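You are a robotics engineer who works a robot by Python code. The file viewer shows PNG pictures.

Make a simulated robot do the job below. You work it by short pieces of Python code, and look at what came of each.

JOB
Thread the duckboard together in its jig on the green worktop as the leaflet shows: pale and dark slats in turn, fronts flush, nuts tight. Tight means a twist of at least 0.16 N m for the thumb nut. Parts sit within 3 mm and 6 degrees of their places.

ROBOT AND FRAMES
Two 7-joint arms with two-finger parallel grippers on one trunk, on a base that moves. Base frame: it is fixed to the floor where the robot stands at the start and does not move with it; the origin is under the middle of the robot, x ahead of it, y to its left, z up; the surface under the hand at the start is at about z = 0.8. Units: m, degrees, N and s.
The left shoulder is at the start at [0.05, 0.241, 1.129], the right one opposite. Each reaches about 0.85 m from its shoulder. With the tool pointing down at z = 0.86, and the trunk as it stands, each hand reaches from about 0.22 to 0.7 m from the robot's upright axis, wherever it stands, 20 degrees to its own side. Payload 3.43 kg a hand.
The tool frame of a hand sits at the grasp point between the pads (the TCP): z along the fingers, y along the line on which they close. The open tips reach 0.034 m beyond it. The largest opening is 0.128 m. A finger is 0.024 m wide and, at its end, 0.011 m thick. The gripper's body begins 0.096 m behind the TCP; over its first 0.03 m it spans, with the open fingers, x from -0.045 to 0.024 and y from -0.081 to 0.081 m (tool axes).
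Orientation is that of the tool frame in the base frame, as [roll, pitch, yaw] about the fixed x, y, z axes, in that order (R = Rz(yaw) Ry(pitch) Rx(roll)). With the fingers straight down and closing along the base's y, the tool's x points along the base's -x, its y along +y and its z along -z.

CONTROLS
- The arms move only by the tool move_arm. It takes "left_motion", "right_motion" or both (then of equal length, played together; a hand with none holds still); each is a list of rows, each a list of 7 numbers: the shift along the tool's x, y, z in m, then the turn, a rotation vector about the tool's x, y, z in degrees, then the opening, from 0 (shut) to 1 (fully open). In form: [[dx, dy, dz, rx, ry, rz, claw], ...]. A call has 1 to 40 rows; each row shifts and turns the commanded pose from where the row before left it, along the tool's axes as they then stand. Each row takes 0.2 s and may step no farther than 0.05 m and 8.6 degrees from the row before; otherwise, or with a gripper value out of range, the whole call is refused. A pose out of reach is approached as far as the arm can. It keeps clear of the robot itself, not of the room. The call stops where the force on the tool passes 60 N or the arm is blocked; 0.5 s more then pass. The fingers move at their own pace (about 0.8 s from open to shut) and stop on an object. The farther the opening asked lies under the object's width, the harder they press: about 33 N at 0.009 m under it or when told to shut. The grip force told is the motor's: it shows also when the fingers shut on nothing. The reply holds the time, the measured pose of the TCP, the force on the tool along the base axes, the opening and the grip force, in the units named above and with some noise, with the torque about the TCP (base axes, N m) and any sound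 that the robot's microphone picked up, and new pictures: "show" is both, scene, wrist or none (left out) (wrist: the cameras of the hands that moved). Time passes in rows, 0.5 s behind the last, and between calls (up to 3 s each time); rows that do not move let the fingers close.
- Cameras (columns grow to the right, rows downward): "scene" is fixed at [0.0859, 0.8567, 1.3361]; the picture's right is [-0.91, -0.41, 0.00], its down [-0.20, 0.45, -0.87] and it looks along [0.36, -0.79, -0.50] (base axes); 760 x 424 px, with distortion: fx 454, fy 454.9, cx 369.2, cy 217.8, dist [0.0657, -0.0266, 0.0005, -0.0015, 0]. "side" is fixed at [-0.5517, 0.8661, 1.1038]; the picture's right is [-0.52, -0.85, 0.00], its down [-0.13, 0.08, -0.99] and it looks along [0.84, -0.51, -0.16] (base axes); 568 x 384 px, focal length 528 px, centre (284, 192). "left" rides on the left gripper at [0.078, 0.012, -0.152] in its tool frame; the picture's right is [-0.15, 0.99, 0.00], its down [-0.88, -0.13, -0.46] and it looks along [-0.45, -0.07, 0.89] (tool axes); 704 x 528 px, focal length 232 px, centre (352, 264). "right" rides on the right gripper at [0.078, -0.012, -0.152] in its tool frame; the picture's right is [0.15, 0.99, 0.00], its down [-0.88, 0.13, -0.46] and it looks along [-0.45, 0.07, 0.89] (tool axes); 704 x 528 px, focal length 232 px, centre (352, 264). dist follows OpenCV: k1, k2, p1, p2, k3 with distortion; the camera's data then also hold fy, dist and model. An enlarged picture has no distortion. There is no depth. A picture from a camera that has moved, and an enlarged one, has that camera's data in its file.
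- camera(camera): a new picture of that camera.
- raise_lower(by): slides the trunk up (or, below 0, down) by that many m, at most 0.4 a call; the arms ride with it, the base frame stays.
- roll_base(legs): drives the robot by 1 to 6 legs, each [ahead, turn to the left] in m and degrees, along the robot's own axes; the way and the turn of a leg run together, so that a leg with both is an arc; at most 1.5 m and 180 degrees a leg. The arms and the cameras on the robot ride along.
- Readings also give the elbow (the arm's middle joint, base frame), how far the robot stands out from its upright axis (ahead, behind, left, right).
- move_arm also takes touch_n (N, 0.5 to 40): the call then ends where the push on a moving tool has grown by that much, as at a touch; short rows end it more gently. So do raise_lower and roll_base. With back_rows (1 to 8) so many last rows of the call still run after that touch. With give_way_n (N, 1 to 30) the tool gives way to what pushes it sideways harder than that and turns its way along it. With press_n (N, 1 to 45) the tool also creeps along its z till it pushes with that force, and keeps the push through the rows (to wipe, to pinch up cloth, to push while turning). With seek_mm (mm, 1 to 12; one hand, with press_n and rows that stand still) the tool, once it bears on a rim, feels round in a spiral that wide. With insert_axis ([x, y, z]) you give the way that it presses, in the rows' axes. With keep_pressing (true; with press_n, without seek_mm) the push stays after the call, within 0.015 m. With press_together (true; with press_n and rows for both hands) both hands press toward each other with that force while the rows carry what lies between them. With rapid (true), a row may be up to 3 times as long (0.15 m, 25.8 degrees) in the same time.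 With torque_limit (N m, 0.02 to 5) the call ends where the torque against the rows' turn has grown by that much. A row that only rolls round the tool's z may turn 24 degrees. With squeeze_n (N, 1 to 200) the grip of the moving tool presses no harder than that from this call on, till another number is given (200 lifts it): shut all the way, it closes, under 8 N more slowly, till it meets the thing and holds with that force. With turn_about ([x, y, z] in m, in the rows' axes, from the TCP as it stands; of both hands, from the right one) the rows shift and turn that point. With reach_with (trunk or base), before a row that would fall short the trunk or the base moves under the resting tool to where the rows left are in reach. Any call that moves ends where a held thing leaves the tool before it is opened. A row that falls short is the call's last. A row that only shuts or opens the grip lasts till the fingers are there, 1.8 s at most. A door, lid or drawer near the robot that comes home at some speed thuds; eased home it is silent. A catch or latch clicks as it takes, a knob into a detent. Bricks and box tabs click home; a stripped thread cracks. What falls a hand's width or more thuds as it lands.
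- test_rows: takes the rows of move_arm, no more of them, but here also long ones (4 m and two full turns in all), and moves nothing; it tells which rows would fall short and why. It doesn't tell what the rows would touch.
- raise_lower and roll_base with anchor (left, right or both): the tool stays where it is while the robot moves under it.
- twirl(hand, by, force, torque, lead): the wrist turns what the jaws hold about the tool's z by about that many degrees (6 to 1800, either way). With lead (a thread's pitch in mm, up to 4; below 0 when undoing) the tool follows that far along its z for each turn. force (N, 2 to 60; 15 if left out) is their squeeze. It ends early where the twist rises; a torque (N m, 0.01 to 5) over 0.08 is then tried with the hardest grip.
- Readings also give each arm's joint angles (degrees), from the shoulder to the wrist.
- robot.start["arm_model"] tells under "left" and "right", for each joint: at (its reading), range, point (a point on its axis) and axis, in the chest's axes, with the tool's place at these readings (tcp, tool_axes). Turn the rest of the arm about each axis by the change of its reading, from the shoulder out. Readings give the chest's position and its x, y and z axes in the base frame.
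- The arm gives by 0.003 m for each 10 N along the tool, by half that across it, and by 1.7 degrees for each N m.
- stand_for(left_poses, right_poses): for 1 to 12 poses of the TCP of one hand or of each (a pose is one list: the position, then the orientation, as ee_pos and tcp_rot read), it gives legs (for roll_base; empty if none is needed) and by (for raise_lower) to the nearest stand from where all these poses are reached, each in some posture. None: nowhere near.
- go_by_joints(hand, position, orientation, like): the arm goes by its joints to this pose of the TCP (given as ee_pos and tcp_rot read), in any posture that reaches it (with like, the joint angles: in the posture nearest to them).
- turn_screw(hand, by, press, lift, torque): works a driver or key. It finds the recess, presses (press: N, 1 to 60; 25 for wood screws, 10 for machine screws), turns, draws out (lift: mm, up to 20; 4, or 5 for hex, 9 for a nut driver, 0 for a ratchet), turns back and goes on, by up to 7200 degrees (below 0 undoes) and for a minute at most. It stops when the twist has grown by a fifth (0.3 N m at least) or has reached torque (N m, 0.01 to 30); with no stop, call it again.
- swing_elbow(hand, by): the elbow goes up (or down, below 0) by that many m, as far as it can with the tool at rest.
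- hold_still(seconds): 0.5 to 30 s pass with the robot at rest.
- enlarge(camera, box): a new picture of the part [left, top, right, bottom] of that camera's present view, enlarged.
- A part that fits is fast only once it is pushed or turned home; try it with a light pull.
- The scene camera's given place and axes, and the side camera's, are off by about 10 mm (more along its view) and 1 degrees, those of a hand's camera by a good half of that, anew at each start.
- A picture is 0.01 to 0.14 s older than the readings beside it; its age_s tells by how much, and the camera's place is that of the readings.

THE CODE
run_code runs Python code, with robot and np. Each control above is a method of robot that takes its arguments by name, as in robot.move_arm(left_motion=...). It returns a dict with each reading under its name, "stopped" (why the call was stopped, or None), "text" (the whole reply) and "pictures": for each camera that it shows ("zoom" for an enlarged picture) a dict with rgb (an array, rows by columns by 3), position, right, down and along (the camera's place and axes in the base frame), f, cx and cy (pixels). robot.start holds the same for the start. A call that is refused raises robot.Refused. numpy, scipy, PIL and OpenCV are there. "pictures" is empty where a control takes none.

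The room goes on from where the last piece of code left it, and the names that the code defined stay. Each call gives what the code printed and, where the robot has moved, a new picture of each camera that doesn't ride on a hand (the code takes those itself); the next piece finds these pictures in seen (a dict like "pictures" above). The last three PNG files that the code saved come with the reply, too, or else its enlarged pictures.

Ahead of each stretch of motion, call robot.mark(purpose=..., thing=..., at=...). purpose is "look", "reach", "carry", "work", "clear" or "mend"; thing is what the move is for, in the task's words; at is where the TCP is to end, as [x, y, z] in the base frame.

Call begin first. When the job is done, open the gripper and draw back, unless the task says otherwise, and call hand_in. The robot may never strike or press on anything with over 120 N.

Request:
begin()

```text
The code runs in /workdir/runs/start0.
time: 0.0
left_ee_pos: [0.3263, 0.3509, 1.1357]
left_tcp_rot: [180.0, 0.0, -179.9]
left_ft_force: [-0.9, 0.2, 0.7]
left_ft_torque: [0.03, 0.0, -0.04]
left_opening: 0.1278
left_gripper_force: 0.1
left_joint angles: [2.4, 127.1, 22.5, 110.0, 133.5, -96.7, 29.6]
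left_elbow: [0.0614, 0.4856, 1.3223]
right_ee_pos: [0.3002, 0.0577, 1.125]
right_tcp_rot: [180.0, 0.0, -180.0]
right_ft_force: [-0.5, 0.0, 0.1]
right_ft_torque: [0.01, 0.0, -0.03]
right_opening: 0.1279
right_gripper_force: 0.1
right_joint angles: [111.9, -0.4, -67.4, 91.8, -65.9, 110.0, -79.0]
right_elbow: [0.3348, -0.2202, 1.2519]
trunk travel left (down, up): [-0.3, 0.101]
robot x, y, heading: [-0.0003, 0.0009, 0.0]
stands out: [0.397, 0.28, 0.558, 0.298]
chest position: [-0.0002, -0.0004, 1.1279]
chest axes: [[1.0, 0.0, 0.0], [0.0, 1.0, 0.0], [0.0, 0.0, 1.0]]
at 0 s; pictures: scene, side
```

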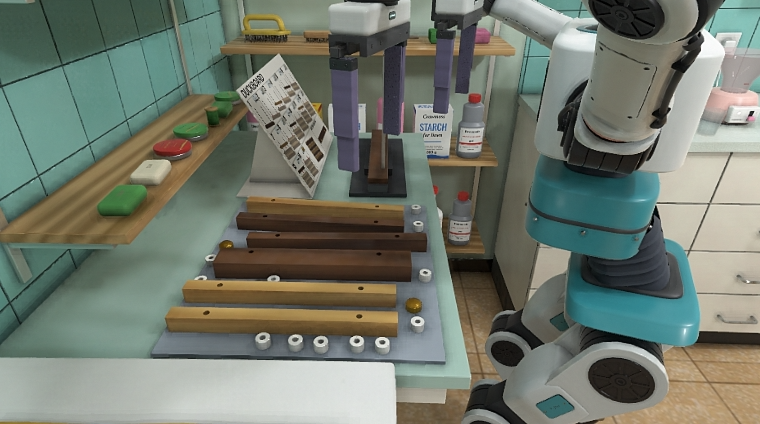

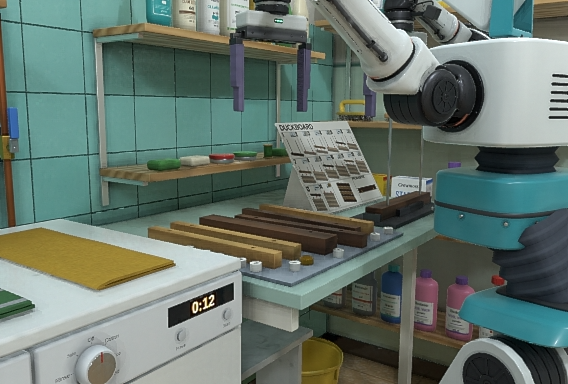

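```python
import numpy as np, cv2
from PIL import Image
print(robot.start.keys())
def sv(p,name):
    Image.fromarray(np.asarray(p['rgb']).astype(np.uint8)).save(name)
r=robot.enlarge(camera='side',box=[270,110,400,220]); sv(r['pictures']['zoom'],'a.png')
L0=robot.camera(camera='left')['pictures']['left']; sv(L0,'b.png')
R0=robot.camera(camera='right')['pictures']['right']; sv(R0,'c.png')
print({k:v for k,v in R0.items() if k!='rgb'})
print(robot.start['arm_model'])
```

```text
dict_keys(['stopped', 'text', 'time', 'left_ee_pos', 'left_tcp_rot', 'left_ft_force', 'left_ft_torque', 'left_opening', 'left_gripper_force', 'left_joint angles', 'left_elbow', 'right_ee_pos', 'right_tcp_rot', 'right_ft_force', 'right_ft_torque', 'right_opening', 'right_gripper_force', 'right_joint angles', 'right_elbow', 'trunk travel left (down, up)', 'robot x, y, heading', 'stands out', 'chest position', 'chest axes', 'pictures', 'arm_model'])
{'position': array([0.2224, 0.0454, 1.2774]), 'right': array([-1.458e-01,  9.893e-01,  8.000e-04]), 'down': array([0.8805, 0.1295, 0.456 ]), 'along': array([ 0.451 ,  0.0671, -0.8899]), 'f': 231.8, 'cx': 352.0, 'cy': 264.0, 'age_s': 0.033}
{'left': {'at': [2.4, 127.1, 22.49, 109.97, 133.5, -96.68, 29.58], 'range': [[-66.0, 170.0], [-23.0, 147.0], [-147.0, 147.0], [2.0, 144.0], [-164.0, 164.0], [-115.0, 115.0], [-172.0, 172.0]], 'point': [[0.05, 0.1767, 0.0], [0.05, 0.2411, 0.0], [0.0477, 0.3153, 0.056], [0.0604, 0.4838, 0.1937], [0.1491, 0.4502, 0.2186], [0.3254, 0.3504, 0.2425], [0.3254, 0.3504, 0.1875]], 'axis': [[0.0, -1.0, 0.0], [0.9991, 0.0, 0.0419], [0.0252, -0.7976, -0.6027], [0.4131, 0.5573, -0.7203], [-0.8643, 0.4892, -0.1171], [-0.4926, -0.8703, -0.0002], [-0.0008, 0.0002, 1.0]], 'slides': [False, False, False, False, False, False, False], 'tcp':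 [0.3256, 0.3504, 0.0065], 'tool_axes': [[-1.0, -0.0012, -0.0008], [-0.0012, 1.0, -0.0002], [0.0008, -0.0002, -1.0]]}, 'right': {'at': [111.91, -0.45, -67.43, 91.79, -65.88, 109.96, -79.03], 'range': [[-66.0, 170.0], [-23.0, 147.0], [-147.0, 147.0], [2.0, 144.0], [-164.0, 164.0], [-115.0, 115.0], [-172.0, 172.0]], 'point': [[0.05, -0.1768, 0.0], [0.05, -0.2412, 0.0], [0.1363, -0.2404, 0.0347], [0.3346, -0.2202, 0.1228], [0.3359, -0.1309, 0.1632], [0.2994, 0.0573, 0.2329], [0.2994, 0.0573, 0.1779]], 'axis': [[0.0, -1.0, 0.0], [0.3732, 0.0, -0.9278], [0.9277, 0.0078, 0.3732], [-0.3418, -0.3838, 0.8578], [-0.1788, 0.9227, 0.3415], [-0.9817, -0.1903, 0.0], [-0.0001, 0.0002, -1.0]], 'slides': [False, False, False, False, False, False, False], 'tcp': [0.2994, 0.0573, -0.0031], 'tool_axes': [[-1.0, 0.0001, 0.0001], [0.0001, 1.0, 0.0002], [-0.0001, 0.0002, -1.0]]}}
at 0 s; pictures: a.png, b.png, c.png
```

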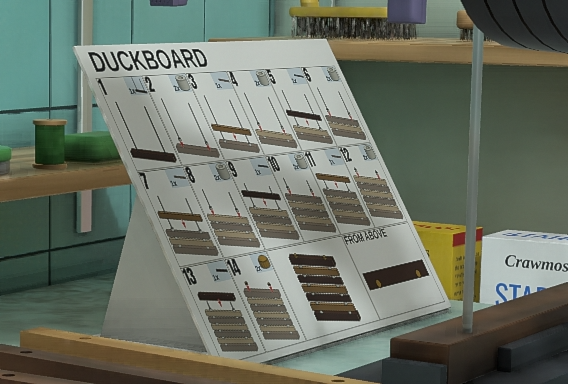

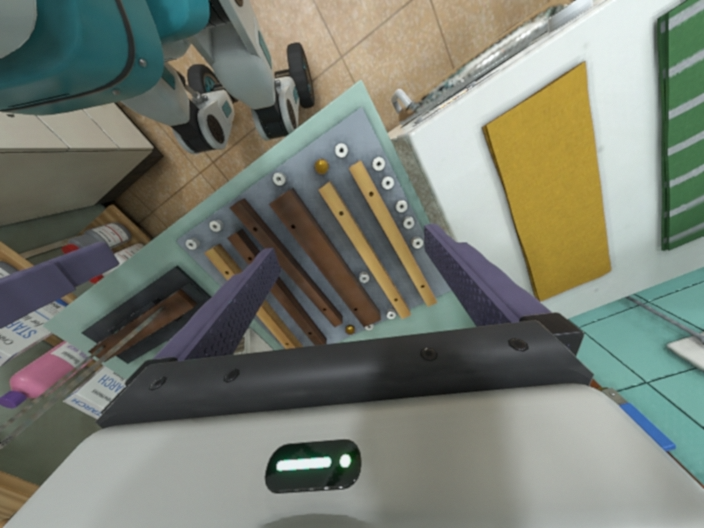

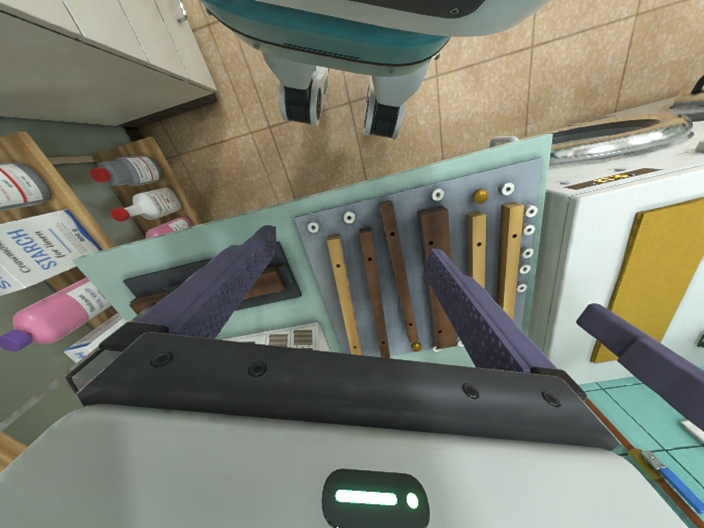

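```python
def zoom(cam,box,name=None,scale=1):
    p=robot.enlarge(camera=cam,box=box)['pictures']['zoom']
    if name:
        im=Image.fromarray(np.asarray(p['rgb']).astype(np.uint8))
        if scale!=1: im=im.resize((int(im.width*scale),int(im.height*scale)),Image.BICUBIC)
        im.save(name)
    return p
z1=zoom('side',[280,118,375,182],'a.png',2)
z2=zoom('side',[295,155,390,219],'b.png',2)
z3=zoom('scene',[220,45,345,205],'c.png',2)
print({k:v for k,v in z3.items() if k!='rgb'}, z3['rgb'].shape)
```

```text
{'position': array([0.0859, 0.8567, 1.3361]), 'right': array([-0.9117, -0.4109,  0.    ]), 'down': array([-0.2044,  0.4535, -0.8675]), 'along': array([ 0.3565, -0.7909, -0.4975]), 'f': 1209.3, 'cx': 608.8, 'cy': 455.3, 'age_s': 0.126} (422, 760, 3)
at 0 s; pictures: a.png, b.png, c.png
```

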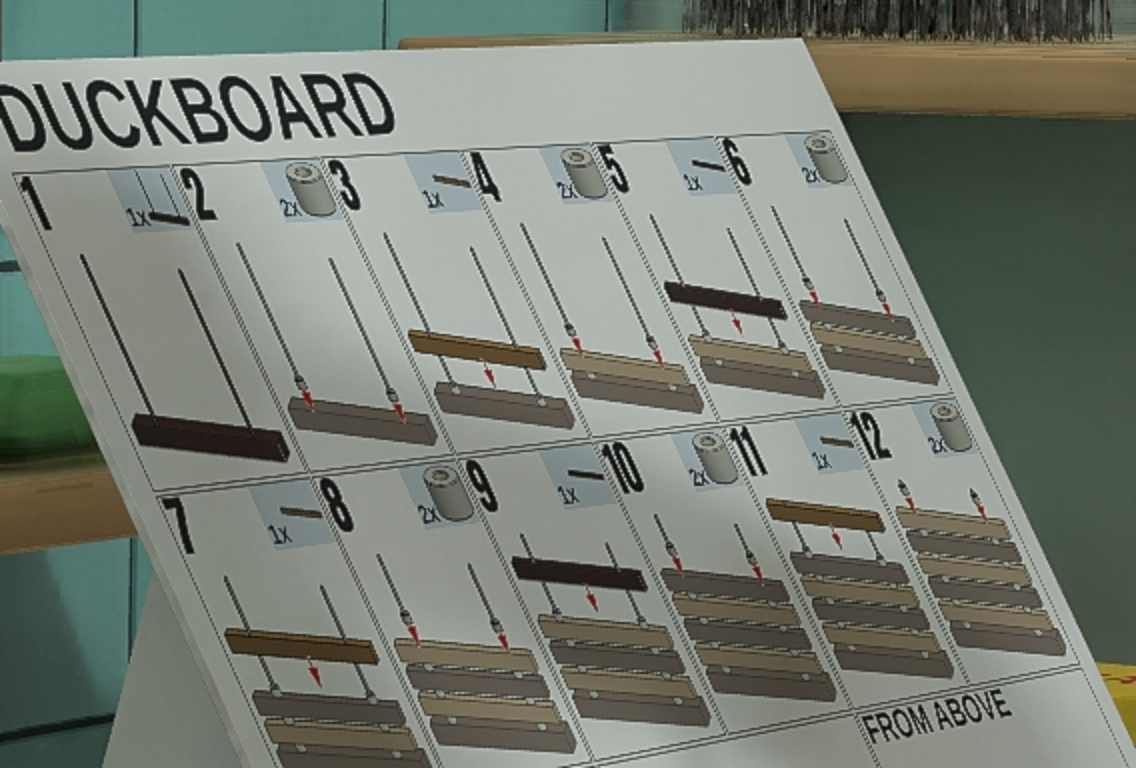

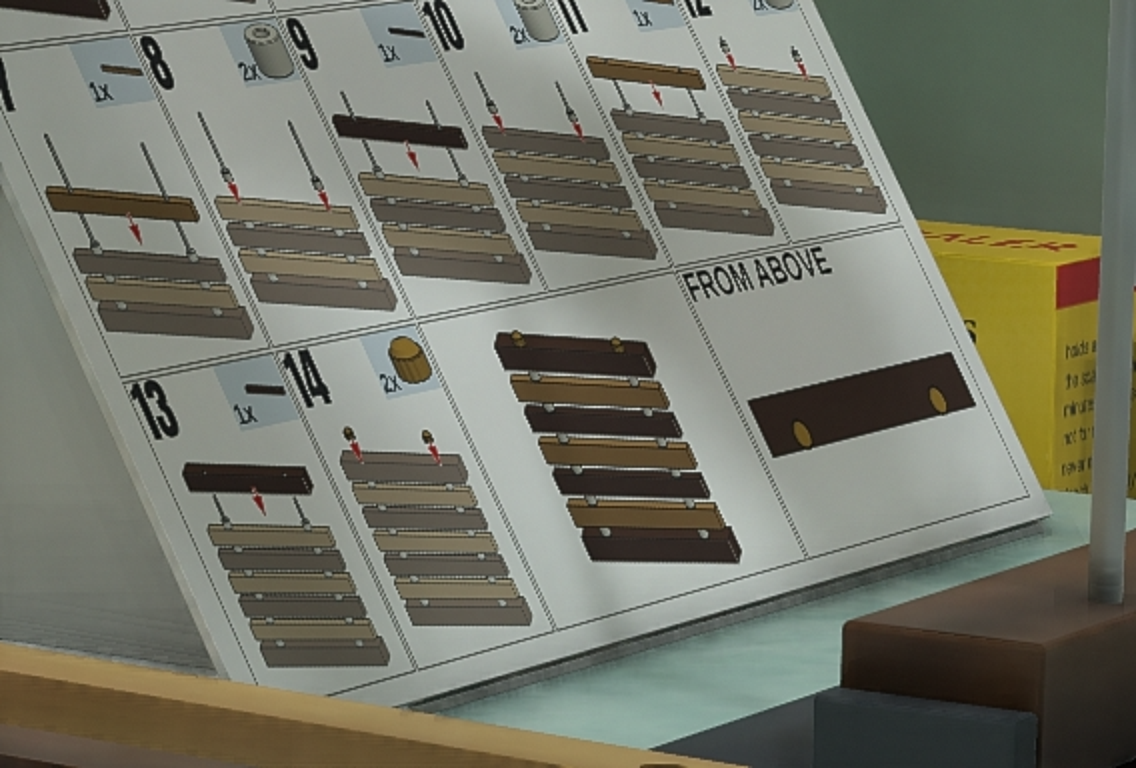

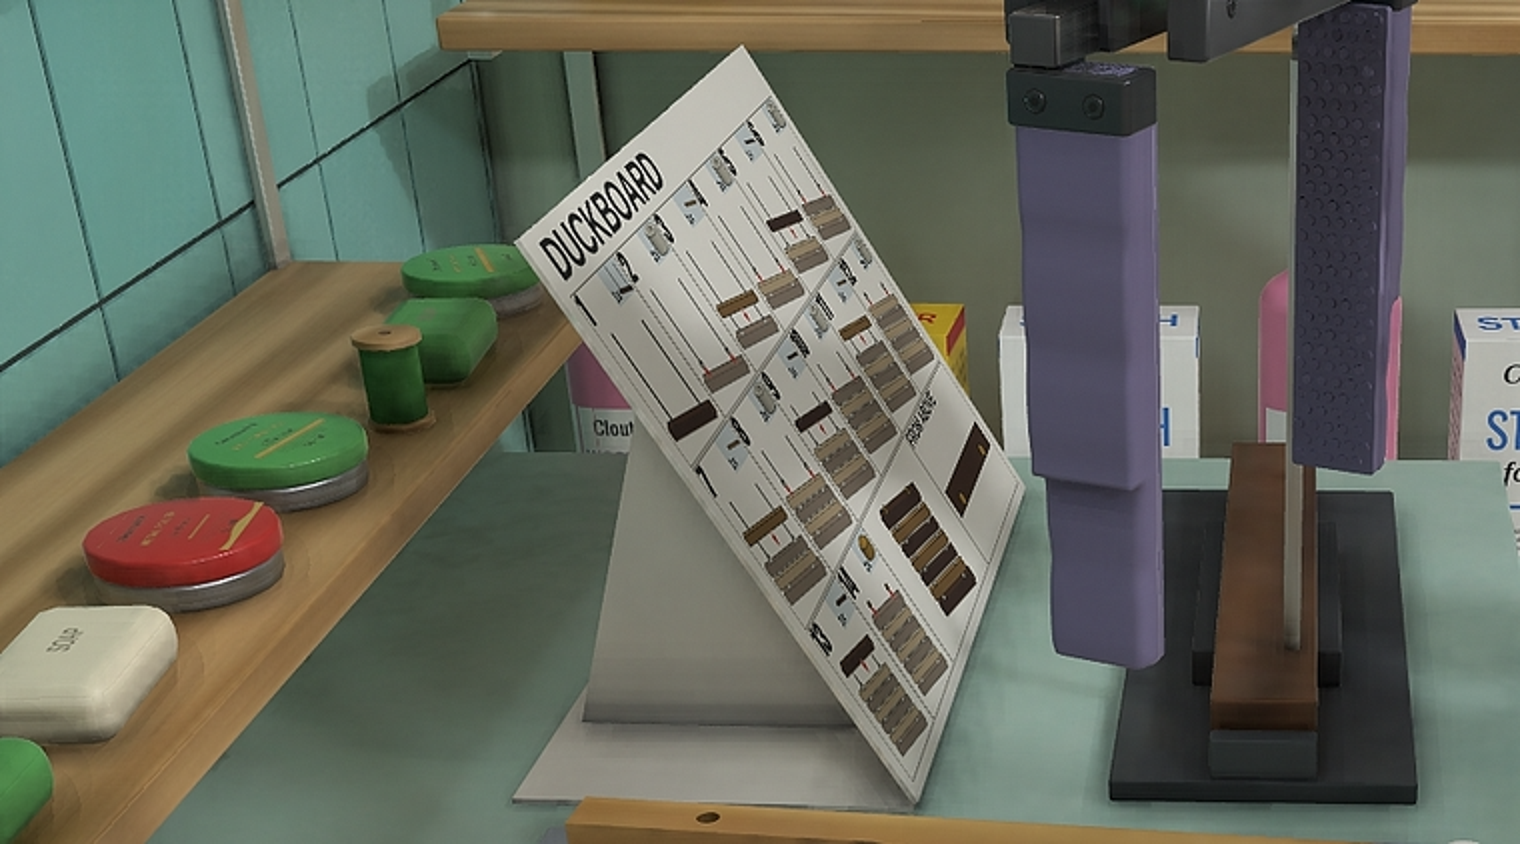

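```python
zs1=zoom('scene',[140,185,460,370],'a.png',2)
zr1=zoom('right',[280,160,560,370],'b.png',2)
zl1=zoom('left',[160,120,470,360],'c.png',2)
for z in (zs1,zr1,zl1): print({k:v for k,v in z.items() if k!='rgb'}, z['rgb'].shape)
```

```text
{'position': array([0.0859, 0.8567, 1.3361]), 'right': array([-0.9117, -0.4109,  0.    ]), 'down': array([-0.2044,  0.4535, -0.8675]), 'along': array([ 0.3565, -0.7909, -0.4975]), 'f': 1044.5, 'cx': 534.9, 'cy': 75.2, 'age_s': 0.126} (422, 760, 3)
{'position': array([0.2224, 0.0454, 1.2774]), 'right': array([-1.458e-01,  9.893e-01,  8.000e-04]), 'down': array([0.8805, 0.1295, 0.456 ]), 'along': array([ 0.451 ,  0.0671, -0.8899]), 'f': 582.8, 'cx': 181.0, 'cy': 261.5, 'age_s': 0.033} (528, 704, 3)
{'position': array([0.2478, 0.3625, 1.2864]), 'right': array([1.450e-01, 9.894e-01, 3.000e-04]), 'down': array([ 0.88  , -0.1292,  0.4569]), 'along': array([ 0.4522, -0.066 , -0.8895]), 'f': 509.9, 'cx': 433.4, 'cy': 316.8, 'age_s': 0.044} (528, 704, 3)
at 0 s; pictures: a.png, b.png, c.png
```

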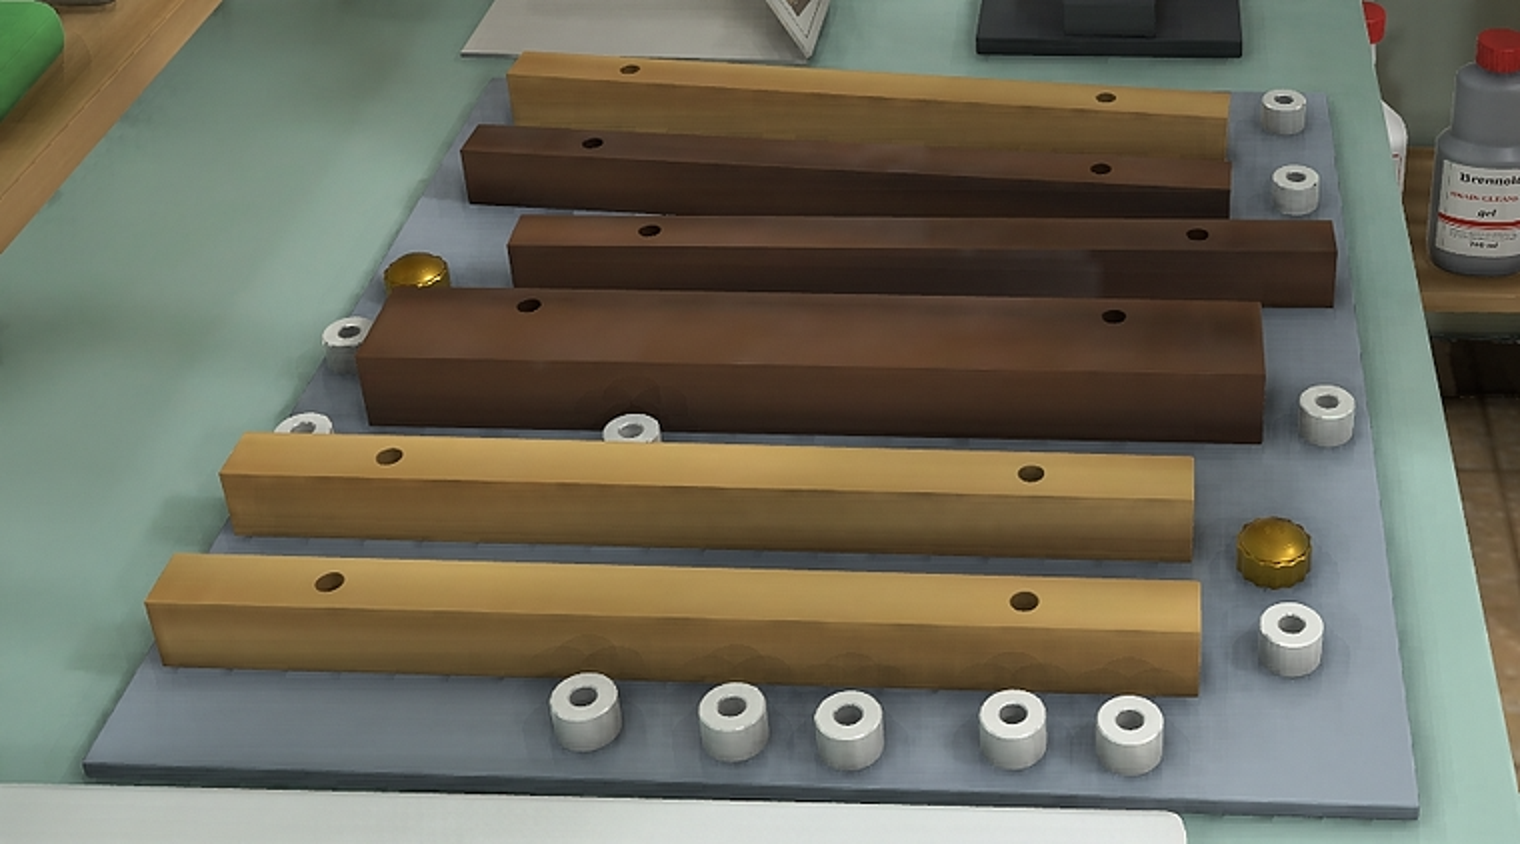

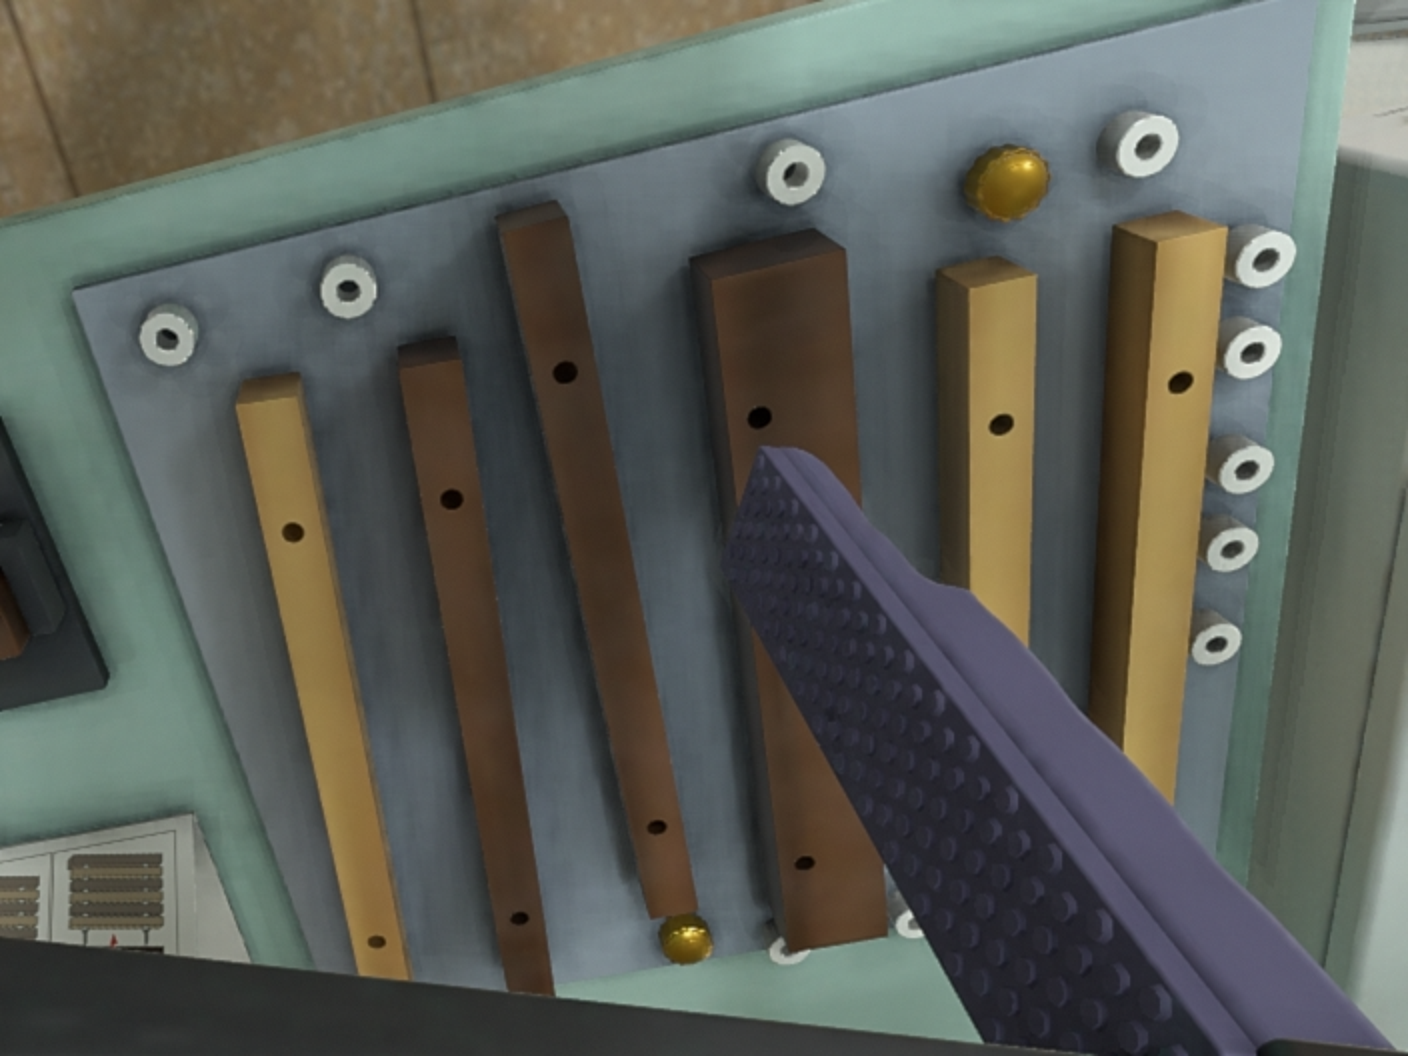

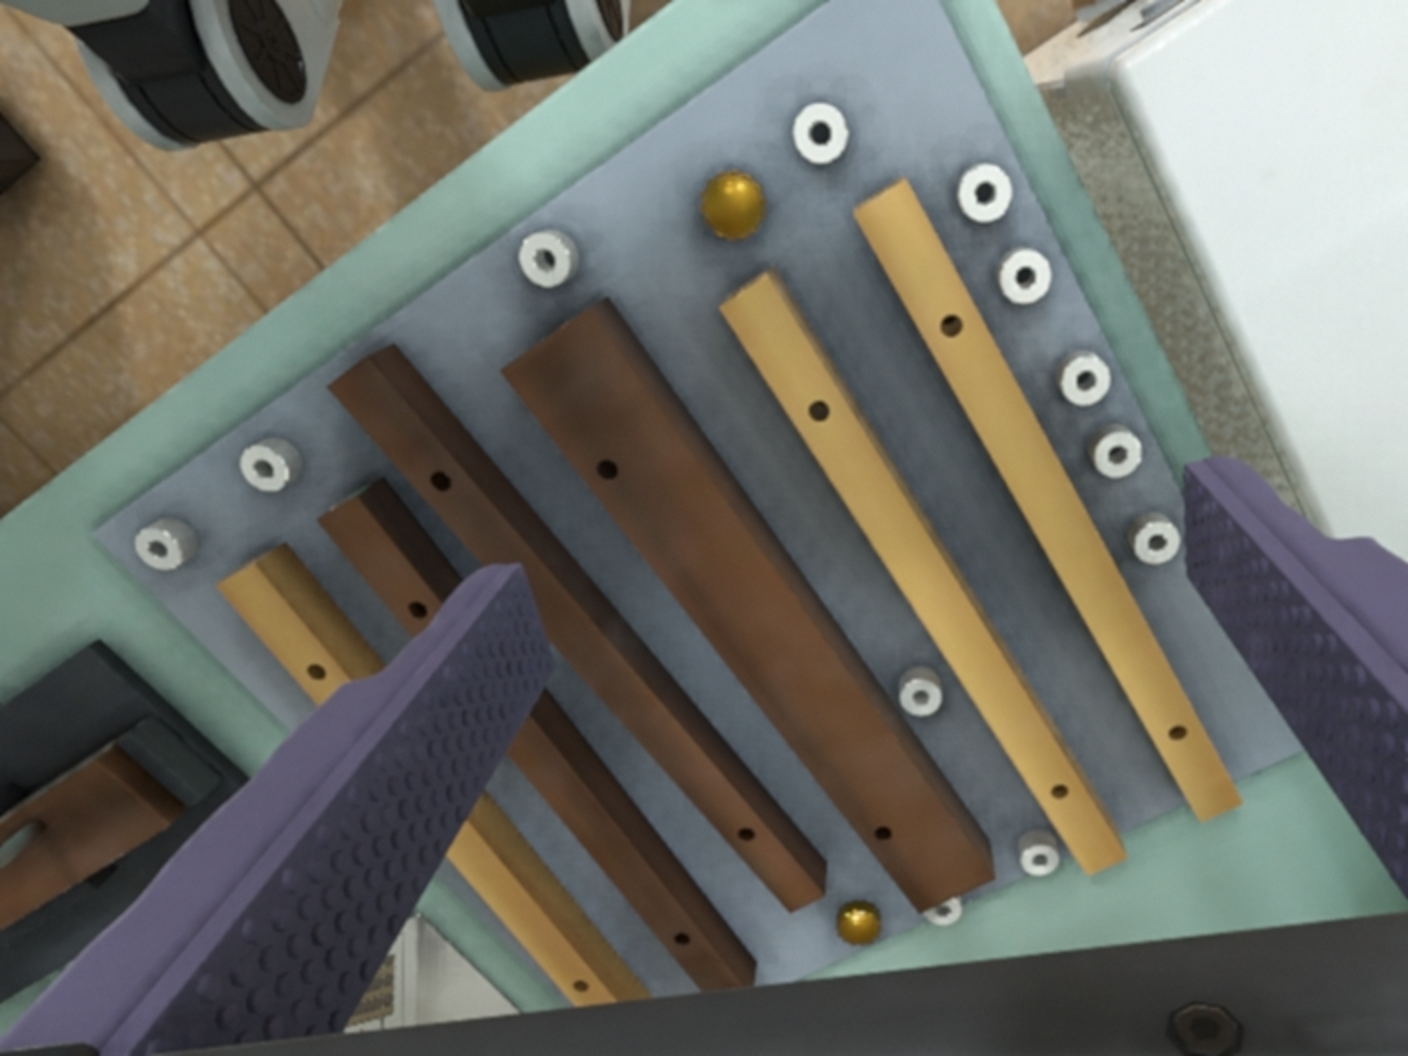

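```python
zj1=zoom('side',[340,90,470,240],'a.png',2)
zj2=zoom('left',[0,250,240,450],'b.png',2)
zj3=zoom('right',[60,200,330,380],'c.png',2)
for z in (zj1,zj2,zj3): print({k:v for k,v in z.items() if k!='rgb'}, z['rgb'].shape)
```

```text
{'position': array([-0.5517,  0.8661,  1.1038]), 'right': array([-0.5206, -0.8538,  0.    ]), 'down': array([-0.1338,  0.0816, -0.9876]), 'along': array([ 0.8433, -0.5141, -0.1567]), 'f': 1350.4, 'cx': -25.8, 'cy': 261.1, 'age_s': 0.087} (384, 568, 3)
{'position': array([0.2478, 0.3625, 1.2864]), 'right': array([1.450e-01, 9.894e-01, 3.000e-04]), 'down': array([ 0.88  , -0.1292,  0.4569]), 'along': array([ 0.4522, -0.066 , -0.8895]), 'f': 611.9, 'cx': 929.3, 'cy': 37.0, 'age_s': 0.044} (528, 704, 3)
{'position': array([0.2224, 0.0454, 1.2774]), 'right': array([-1.458e-01,  9.893e-01,  8.000e-04]), 'down': array([0.8805, 0.1295, 0.456 ]), 'along': array([ 0.451 ,  0.0671, -0.8899]), 'f': 604.4, 'cx': 761.4, 'cy': 196.2, 'age_s': 0.033} (528, 704, 3)
at 0 s; pictures: a.png, b.png, c.png
```

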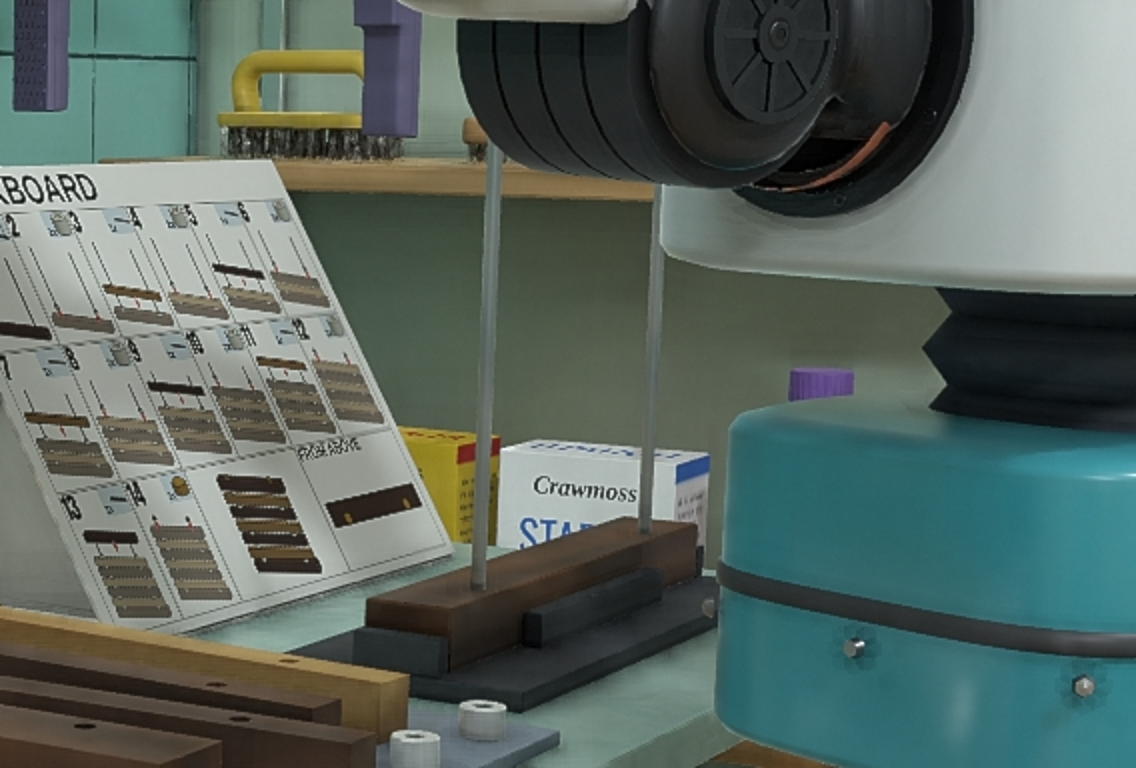

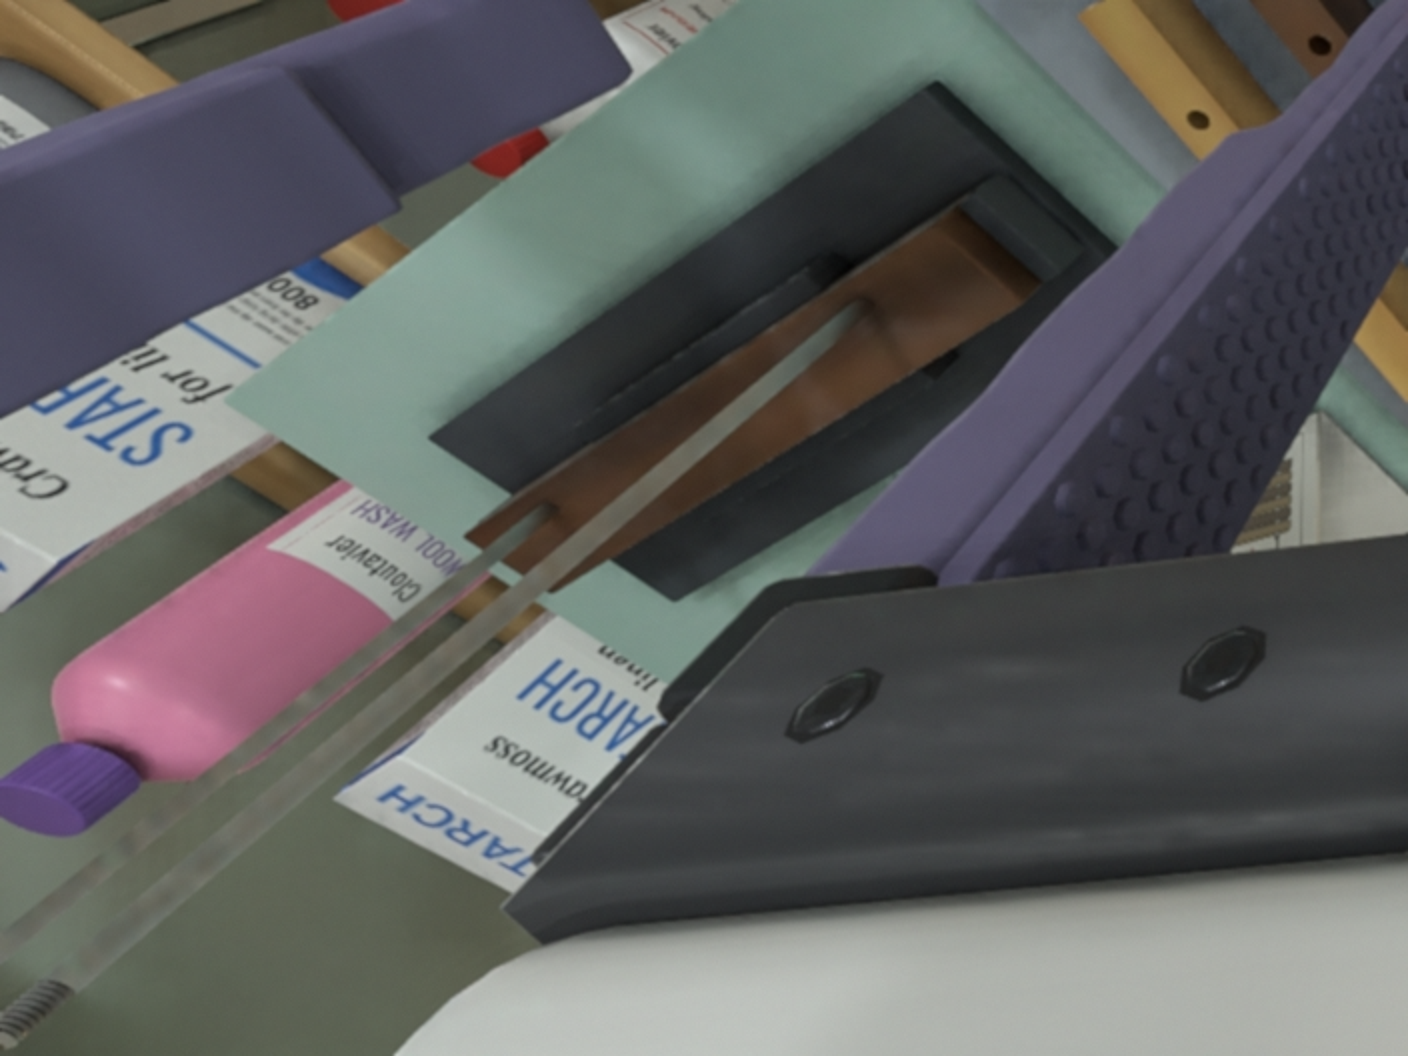

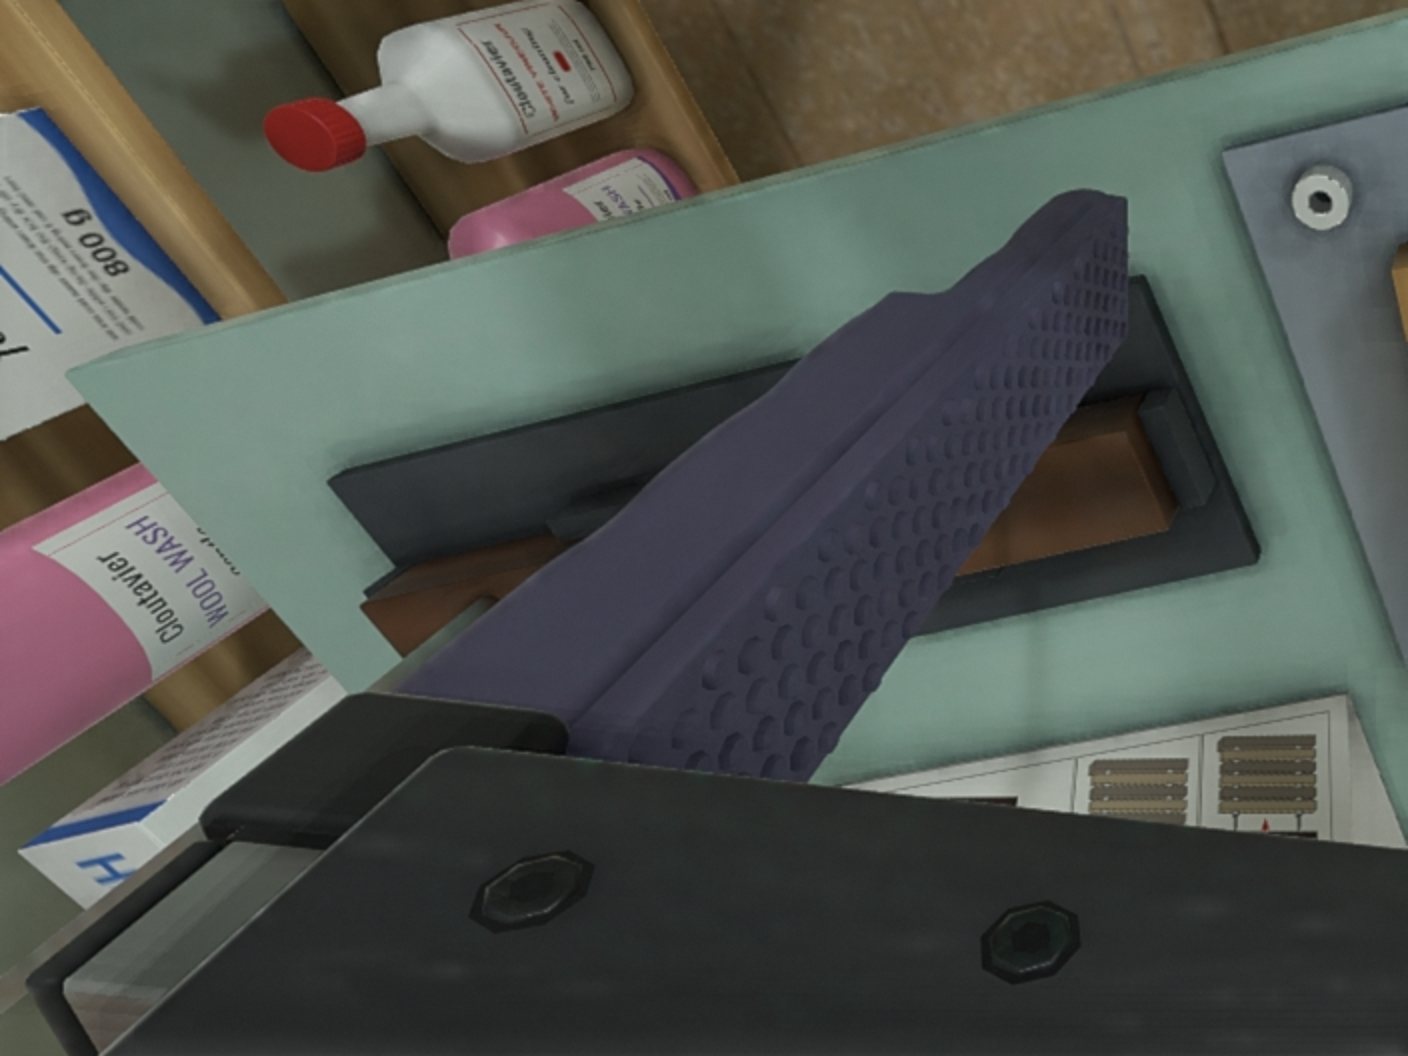

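```python
from scipy.spatial.transform import Rotation as Rot
from scipy.optimize import least_squares
np.set_printoptions(precision=4,suppress=True,linewidth=150)
def ray(p,u,v):
    d=np.array(p['along'])+np.array(p['right'])*(u-p['cx'])/p['f']+np.array(p['down'])*(v-p['cy'])/p['f']
    return np.array(p['position']),d/np.linalg.norm(d)
def tri(obs):
    A=np.zeros((3,3));b=np.zeros(3);rs=[]
    for p,u,v in obs:
        o,d=ray(p,u,v);M=np.eye(3)-np.outer(d,d);A+=M;b+=M@o;rs.append((o,M))
    x=np.linalg.solve(A,b)
    return x,[round(np.linalg.norm(M@(x-o))*1000,1) for o,M in rs]
def onz(p,u,v,z):
    o,d=ray(p,u,v);return o+d*(z-o[2])/d[2]
def proj(p,X):
    d=np.asarray(X)-p['position'];z=d@p['along']
    return np.stack([p['cx']+p['f']*(d@p['right'])/z,p['cy']+p['f']*(d@p['down'])/z],-1)
# name: scene, right, left (2x px)
pts={
'S1':[(1284,98),(167,338),(158,549)],
'S2':[(1296,176),(348,290),(264,468)],
'S3':[(1327,401),(796,173),(545,259)],
'S4':[(1291,623),(1149,146),(820,133)],
'S5':[(1130,719),(1266,259),(985,192)],
'S6':[(1013,712),(1252,351),(1025,276)],
'S7':[(849,714),(1246,468),(1085,379)],
'S8':[(732,706),(1232,549),(1117,454)],
'S9':[(583,696),(1216,644),(1156,542)],
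'S10':[(632,430),None,(921,696)],
'S11':[(305,429),None,(1039,859)],
'S12':[(349,331),None,(943,910)],
'N1':[(1274,540),(1010,182),(733,204)],
'N2':[(416,268),(686,940),(858,923)],
'P1a':[(1106,97),(293,532),(317,672)],
'P1b':[(630,69),(376,942),(581,986)],
'D1a':[(1101,169),(451,499),(418,610)],
'D1b':[(592,143),(519,918),(682,939)],
'D2a':[(1197,234),(565,372),(441,481)],
'D2b':[(650,231),(657,827),(746,834)],
'Wa':[(1114,316),(760,417),(607,469)],
'Wb':[(528,305),(805,863),(883,833)],
'P2a':[(1031,473),(1001,424),(819,411)],
'P2b':[(389,456),None,(1060,791)],
'P3a':[(1024,601),(1181,382),(951,325)],
'P3b':[(330,582),None,(1178,732)],
}
X0={}
for k,v in pts.items():
    obs=[(p,q[0]/2,q[1]/2) for p,q in zip((zs1,zr1,zl1),v) if q]
    x,e=tri(obs);X0[k]=x
    print(k,x,e, tri(obs[1:])[0] if len(obs)==3 else '')
for s in ['P1','D1','D2','W','P2','P3']:
    d=X0[s+'b']-X0[s+'a'];print(s,np.linalg.norm(d),np.degrees(np.arctan2(d[1],d[0])))
print('rodA base',tri([(zj1,479/2,587/2),(zj2,858/2,308/2),(z3,1292/2,646/2)]))
print('rodB base',tri([(zj1,644/2,531/2),(zj2,545/2,512/2),(zj3,483/2,605/2)]))
```

```text
S1 [ 0.372  -0.0043  0.8443] [np.float64(12.8), np.float64(4.0), np.float64(14.2)] [ 0.3855 -0.0117  0.8181]
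S2 [0.3428 0.0618 0.843 ] [np.float64(12.3), np.float64(4.0), np.float64(12.8)] [0.3535 0.0589 0.821 ]
S3 [0.2758 0.2163 0.8414] [np.float64(11.0), np.float64(3.7), np.float64(9.8)] [0.2822 0.2191 0.8275]
S4 [0.2475 0.3387 0.8411] [np.float64(9.9), np.float64(3.8), np.float64(7.4)] [0.2524 0.343  0.8322]
S5 [0.2795 0.401  0.841 ] [np.float64(8.7), np.float64(4.1), np.float64(6.1)] [0.2845 0.4062 0.8326]
S6 [0.3144 0.4139 0.8414] [np.float64(8.0), np.float64(4.2), np.float64(6.1)] [0.32   0.4201 0.8313]
S7 [0.3617 0.4362 0.8415] [np.float64(7.1), np.float64(4.4), np.float64(5.8)] [0.3683 0.4433 0.8306]
S8 [0.3978 0.4485 0.8418] [np.float64(6.7), np.float64(4.6), np.float64(5.7)] [0.4053 0.4563 0.8304]
S9 [0.4438 0.4648 0.842 ] [np.float64(6.0), np.float64(4.8), np.float64(5.7)] [0.4527 0.4736 0.8294]
S10 [0.4992 0.3509 0.8557] [np.float64(4.8), np.float64(4.8)] 
S11 [0.6096 0.4013 0.8562] [np.float64(3.4), np.float64(3.4)] 
S12 [0.6349 0.347  0.8593] [np.float64(3.2), np.float64(3.2)] 
N1 [0.2678 0.2975 0.8372] [np.float64(9.9), np.float64(3.9), np.float64(8.6)] [0.2734 0.3022 0.8239]
N2 [0.6584 0.2861 0.8404] [np.float64(6.0), np.float64(6.7), np.float64(11.1)] [0.6847 0.2932 0.8136]
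P1a [0.4406 0.0544 0.8593] [np.float64(11.3), np.float64(4.8), np.float64(13.3)] [0.4571 0.0501 0.8345]
P1b [0.661  0.1239 0.8605] [np.float64(8.4), np.float64(6.5), np.float64(13.1)] [0.6911 0.1222 0.8332]
D1a [0.4166 0.1148 0.8582] [np.float64(10.9), np.float64(4.7), np.float64(12.0)] [0.4303 0.114  0.8369]
D1b [0.6355 0.1902 0.8597] [np.float64(7.6), np.float64(6.2), np.float64(11.7)] [0.6611 0.1923 0.8352]
D2a [0.3577 0.1473 0.8575] [np.float64(11.0), np.float64(4.3), np.float64(11.1)] [0.3677 0.1482 0.8392]
D2b [0.5693 0.2412 0.8592] [np.float64(7.6), np.float64(5.7), np.float64(10.4)] [0.5889 0.2455 0.8381]
Wa [0.3625 0.2239 0.8625] [np.float64(9.9), np.float64(4.4), np.float64(9.5)] [0.3716 0.2271 0.8471]
Wb [0.5766 0.3136 0.8637] [np.float64(6.3), np.float64(5.7), np.float64(9.3)] [0.5952 0.3206 0.844 ]
P2a [0.3532 0.3195 0.8571] [np.float64(8.8), np.float64(4.5), np.float64(7.9)] [0.3609 0.3249 0.844 ]
P2b [0.5574 0.4134 0.8689] [np.float64(3.4), np.float64(3.4)] 
P3a [0.3266 0.3803 0.8566] [np.float64(8.3), np.float64(4.3), np.float64(6.4)] [0.3326 0.3859 0.8466]
P3b [0.5329 0.4725 0.866 ] [np.float64(3.3), np.float64(3.3)] 
P1 0.23110975917662352 17.48716413318601
D1 0.2314691579890803 19.01348454168087
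D2 0.2314803793220067 23.924640956142316
W 0.23213970503287926 22.72761297737065
P2 0.22503532862520578 24.694346837230928
P3 0.2262439528538103 24.073348046602383
rodA base (array([ 0.5044, -0.118 ,  0.8589]), [np.float64(16.5), np.float64(10.4), np.float64(21.0)])
rodB base (array([ 0.6256, -0.3633,  0.8371]), [np.float64(7.4), np.float64(0.4), np.float64(7.6)])
at 0 s; pictures: none, as the robot has not moved
```

```python
zg1=zoom('side',[200,0,400,135],'a.png',2)
zg2=zoom('scene',[290,0,530,180],'b.png',2)
zg3=zoom('scene',[0,60,280,270],'c.png',2)
```

```text
at 0 s; pictures: a.png, b.png, c.png
```

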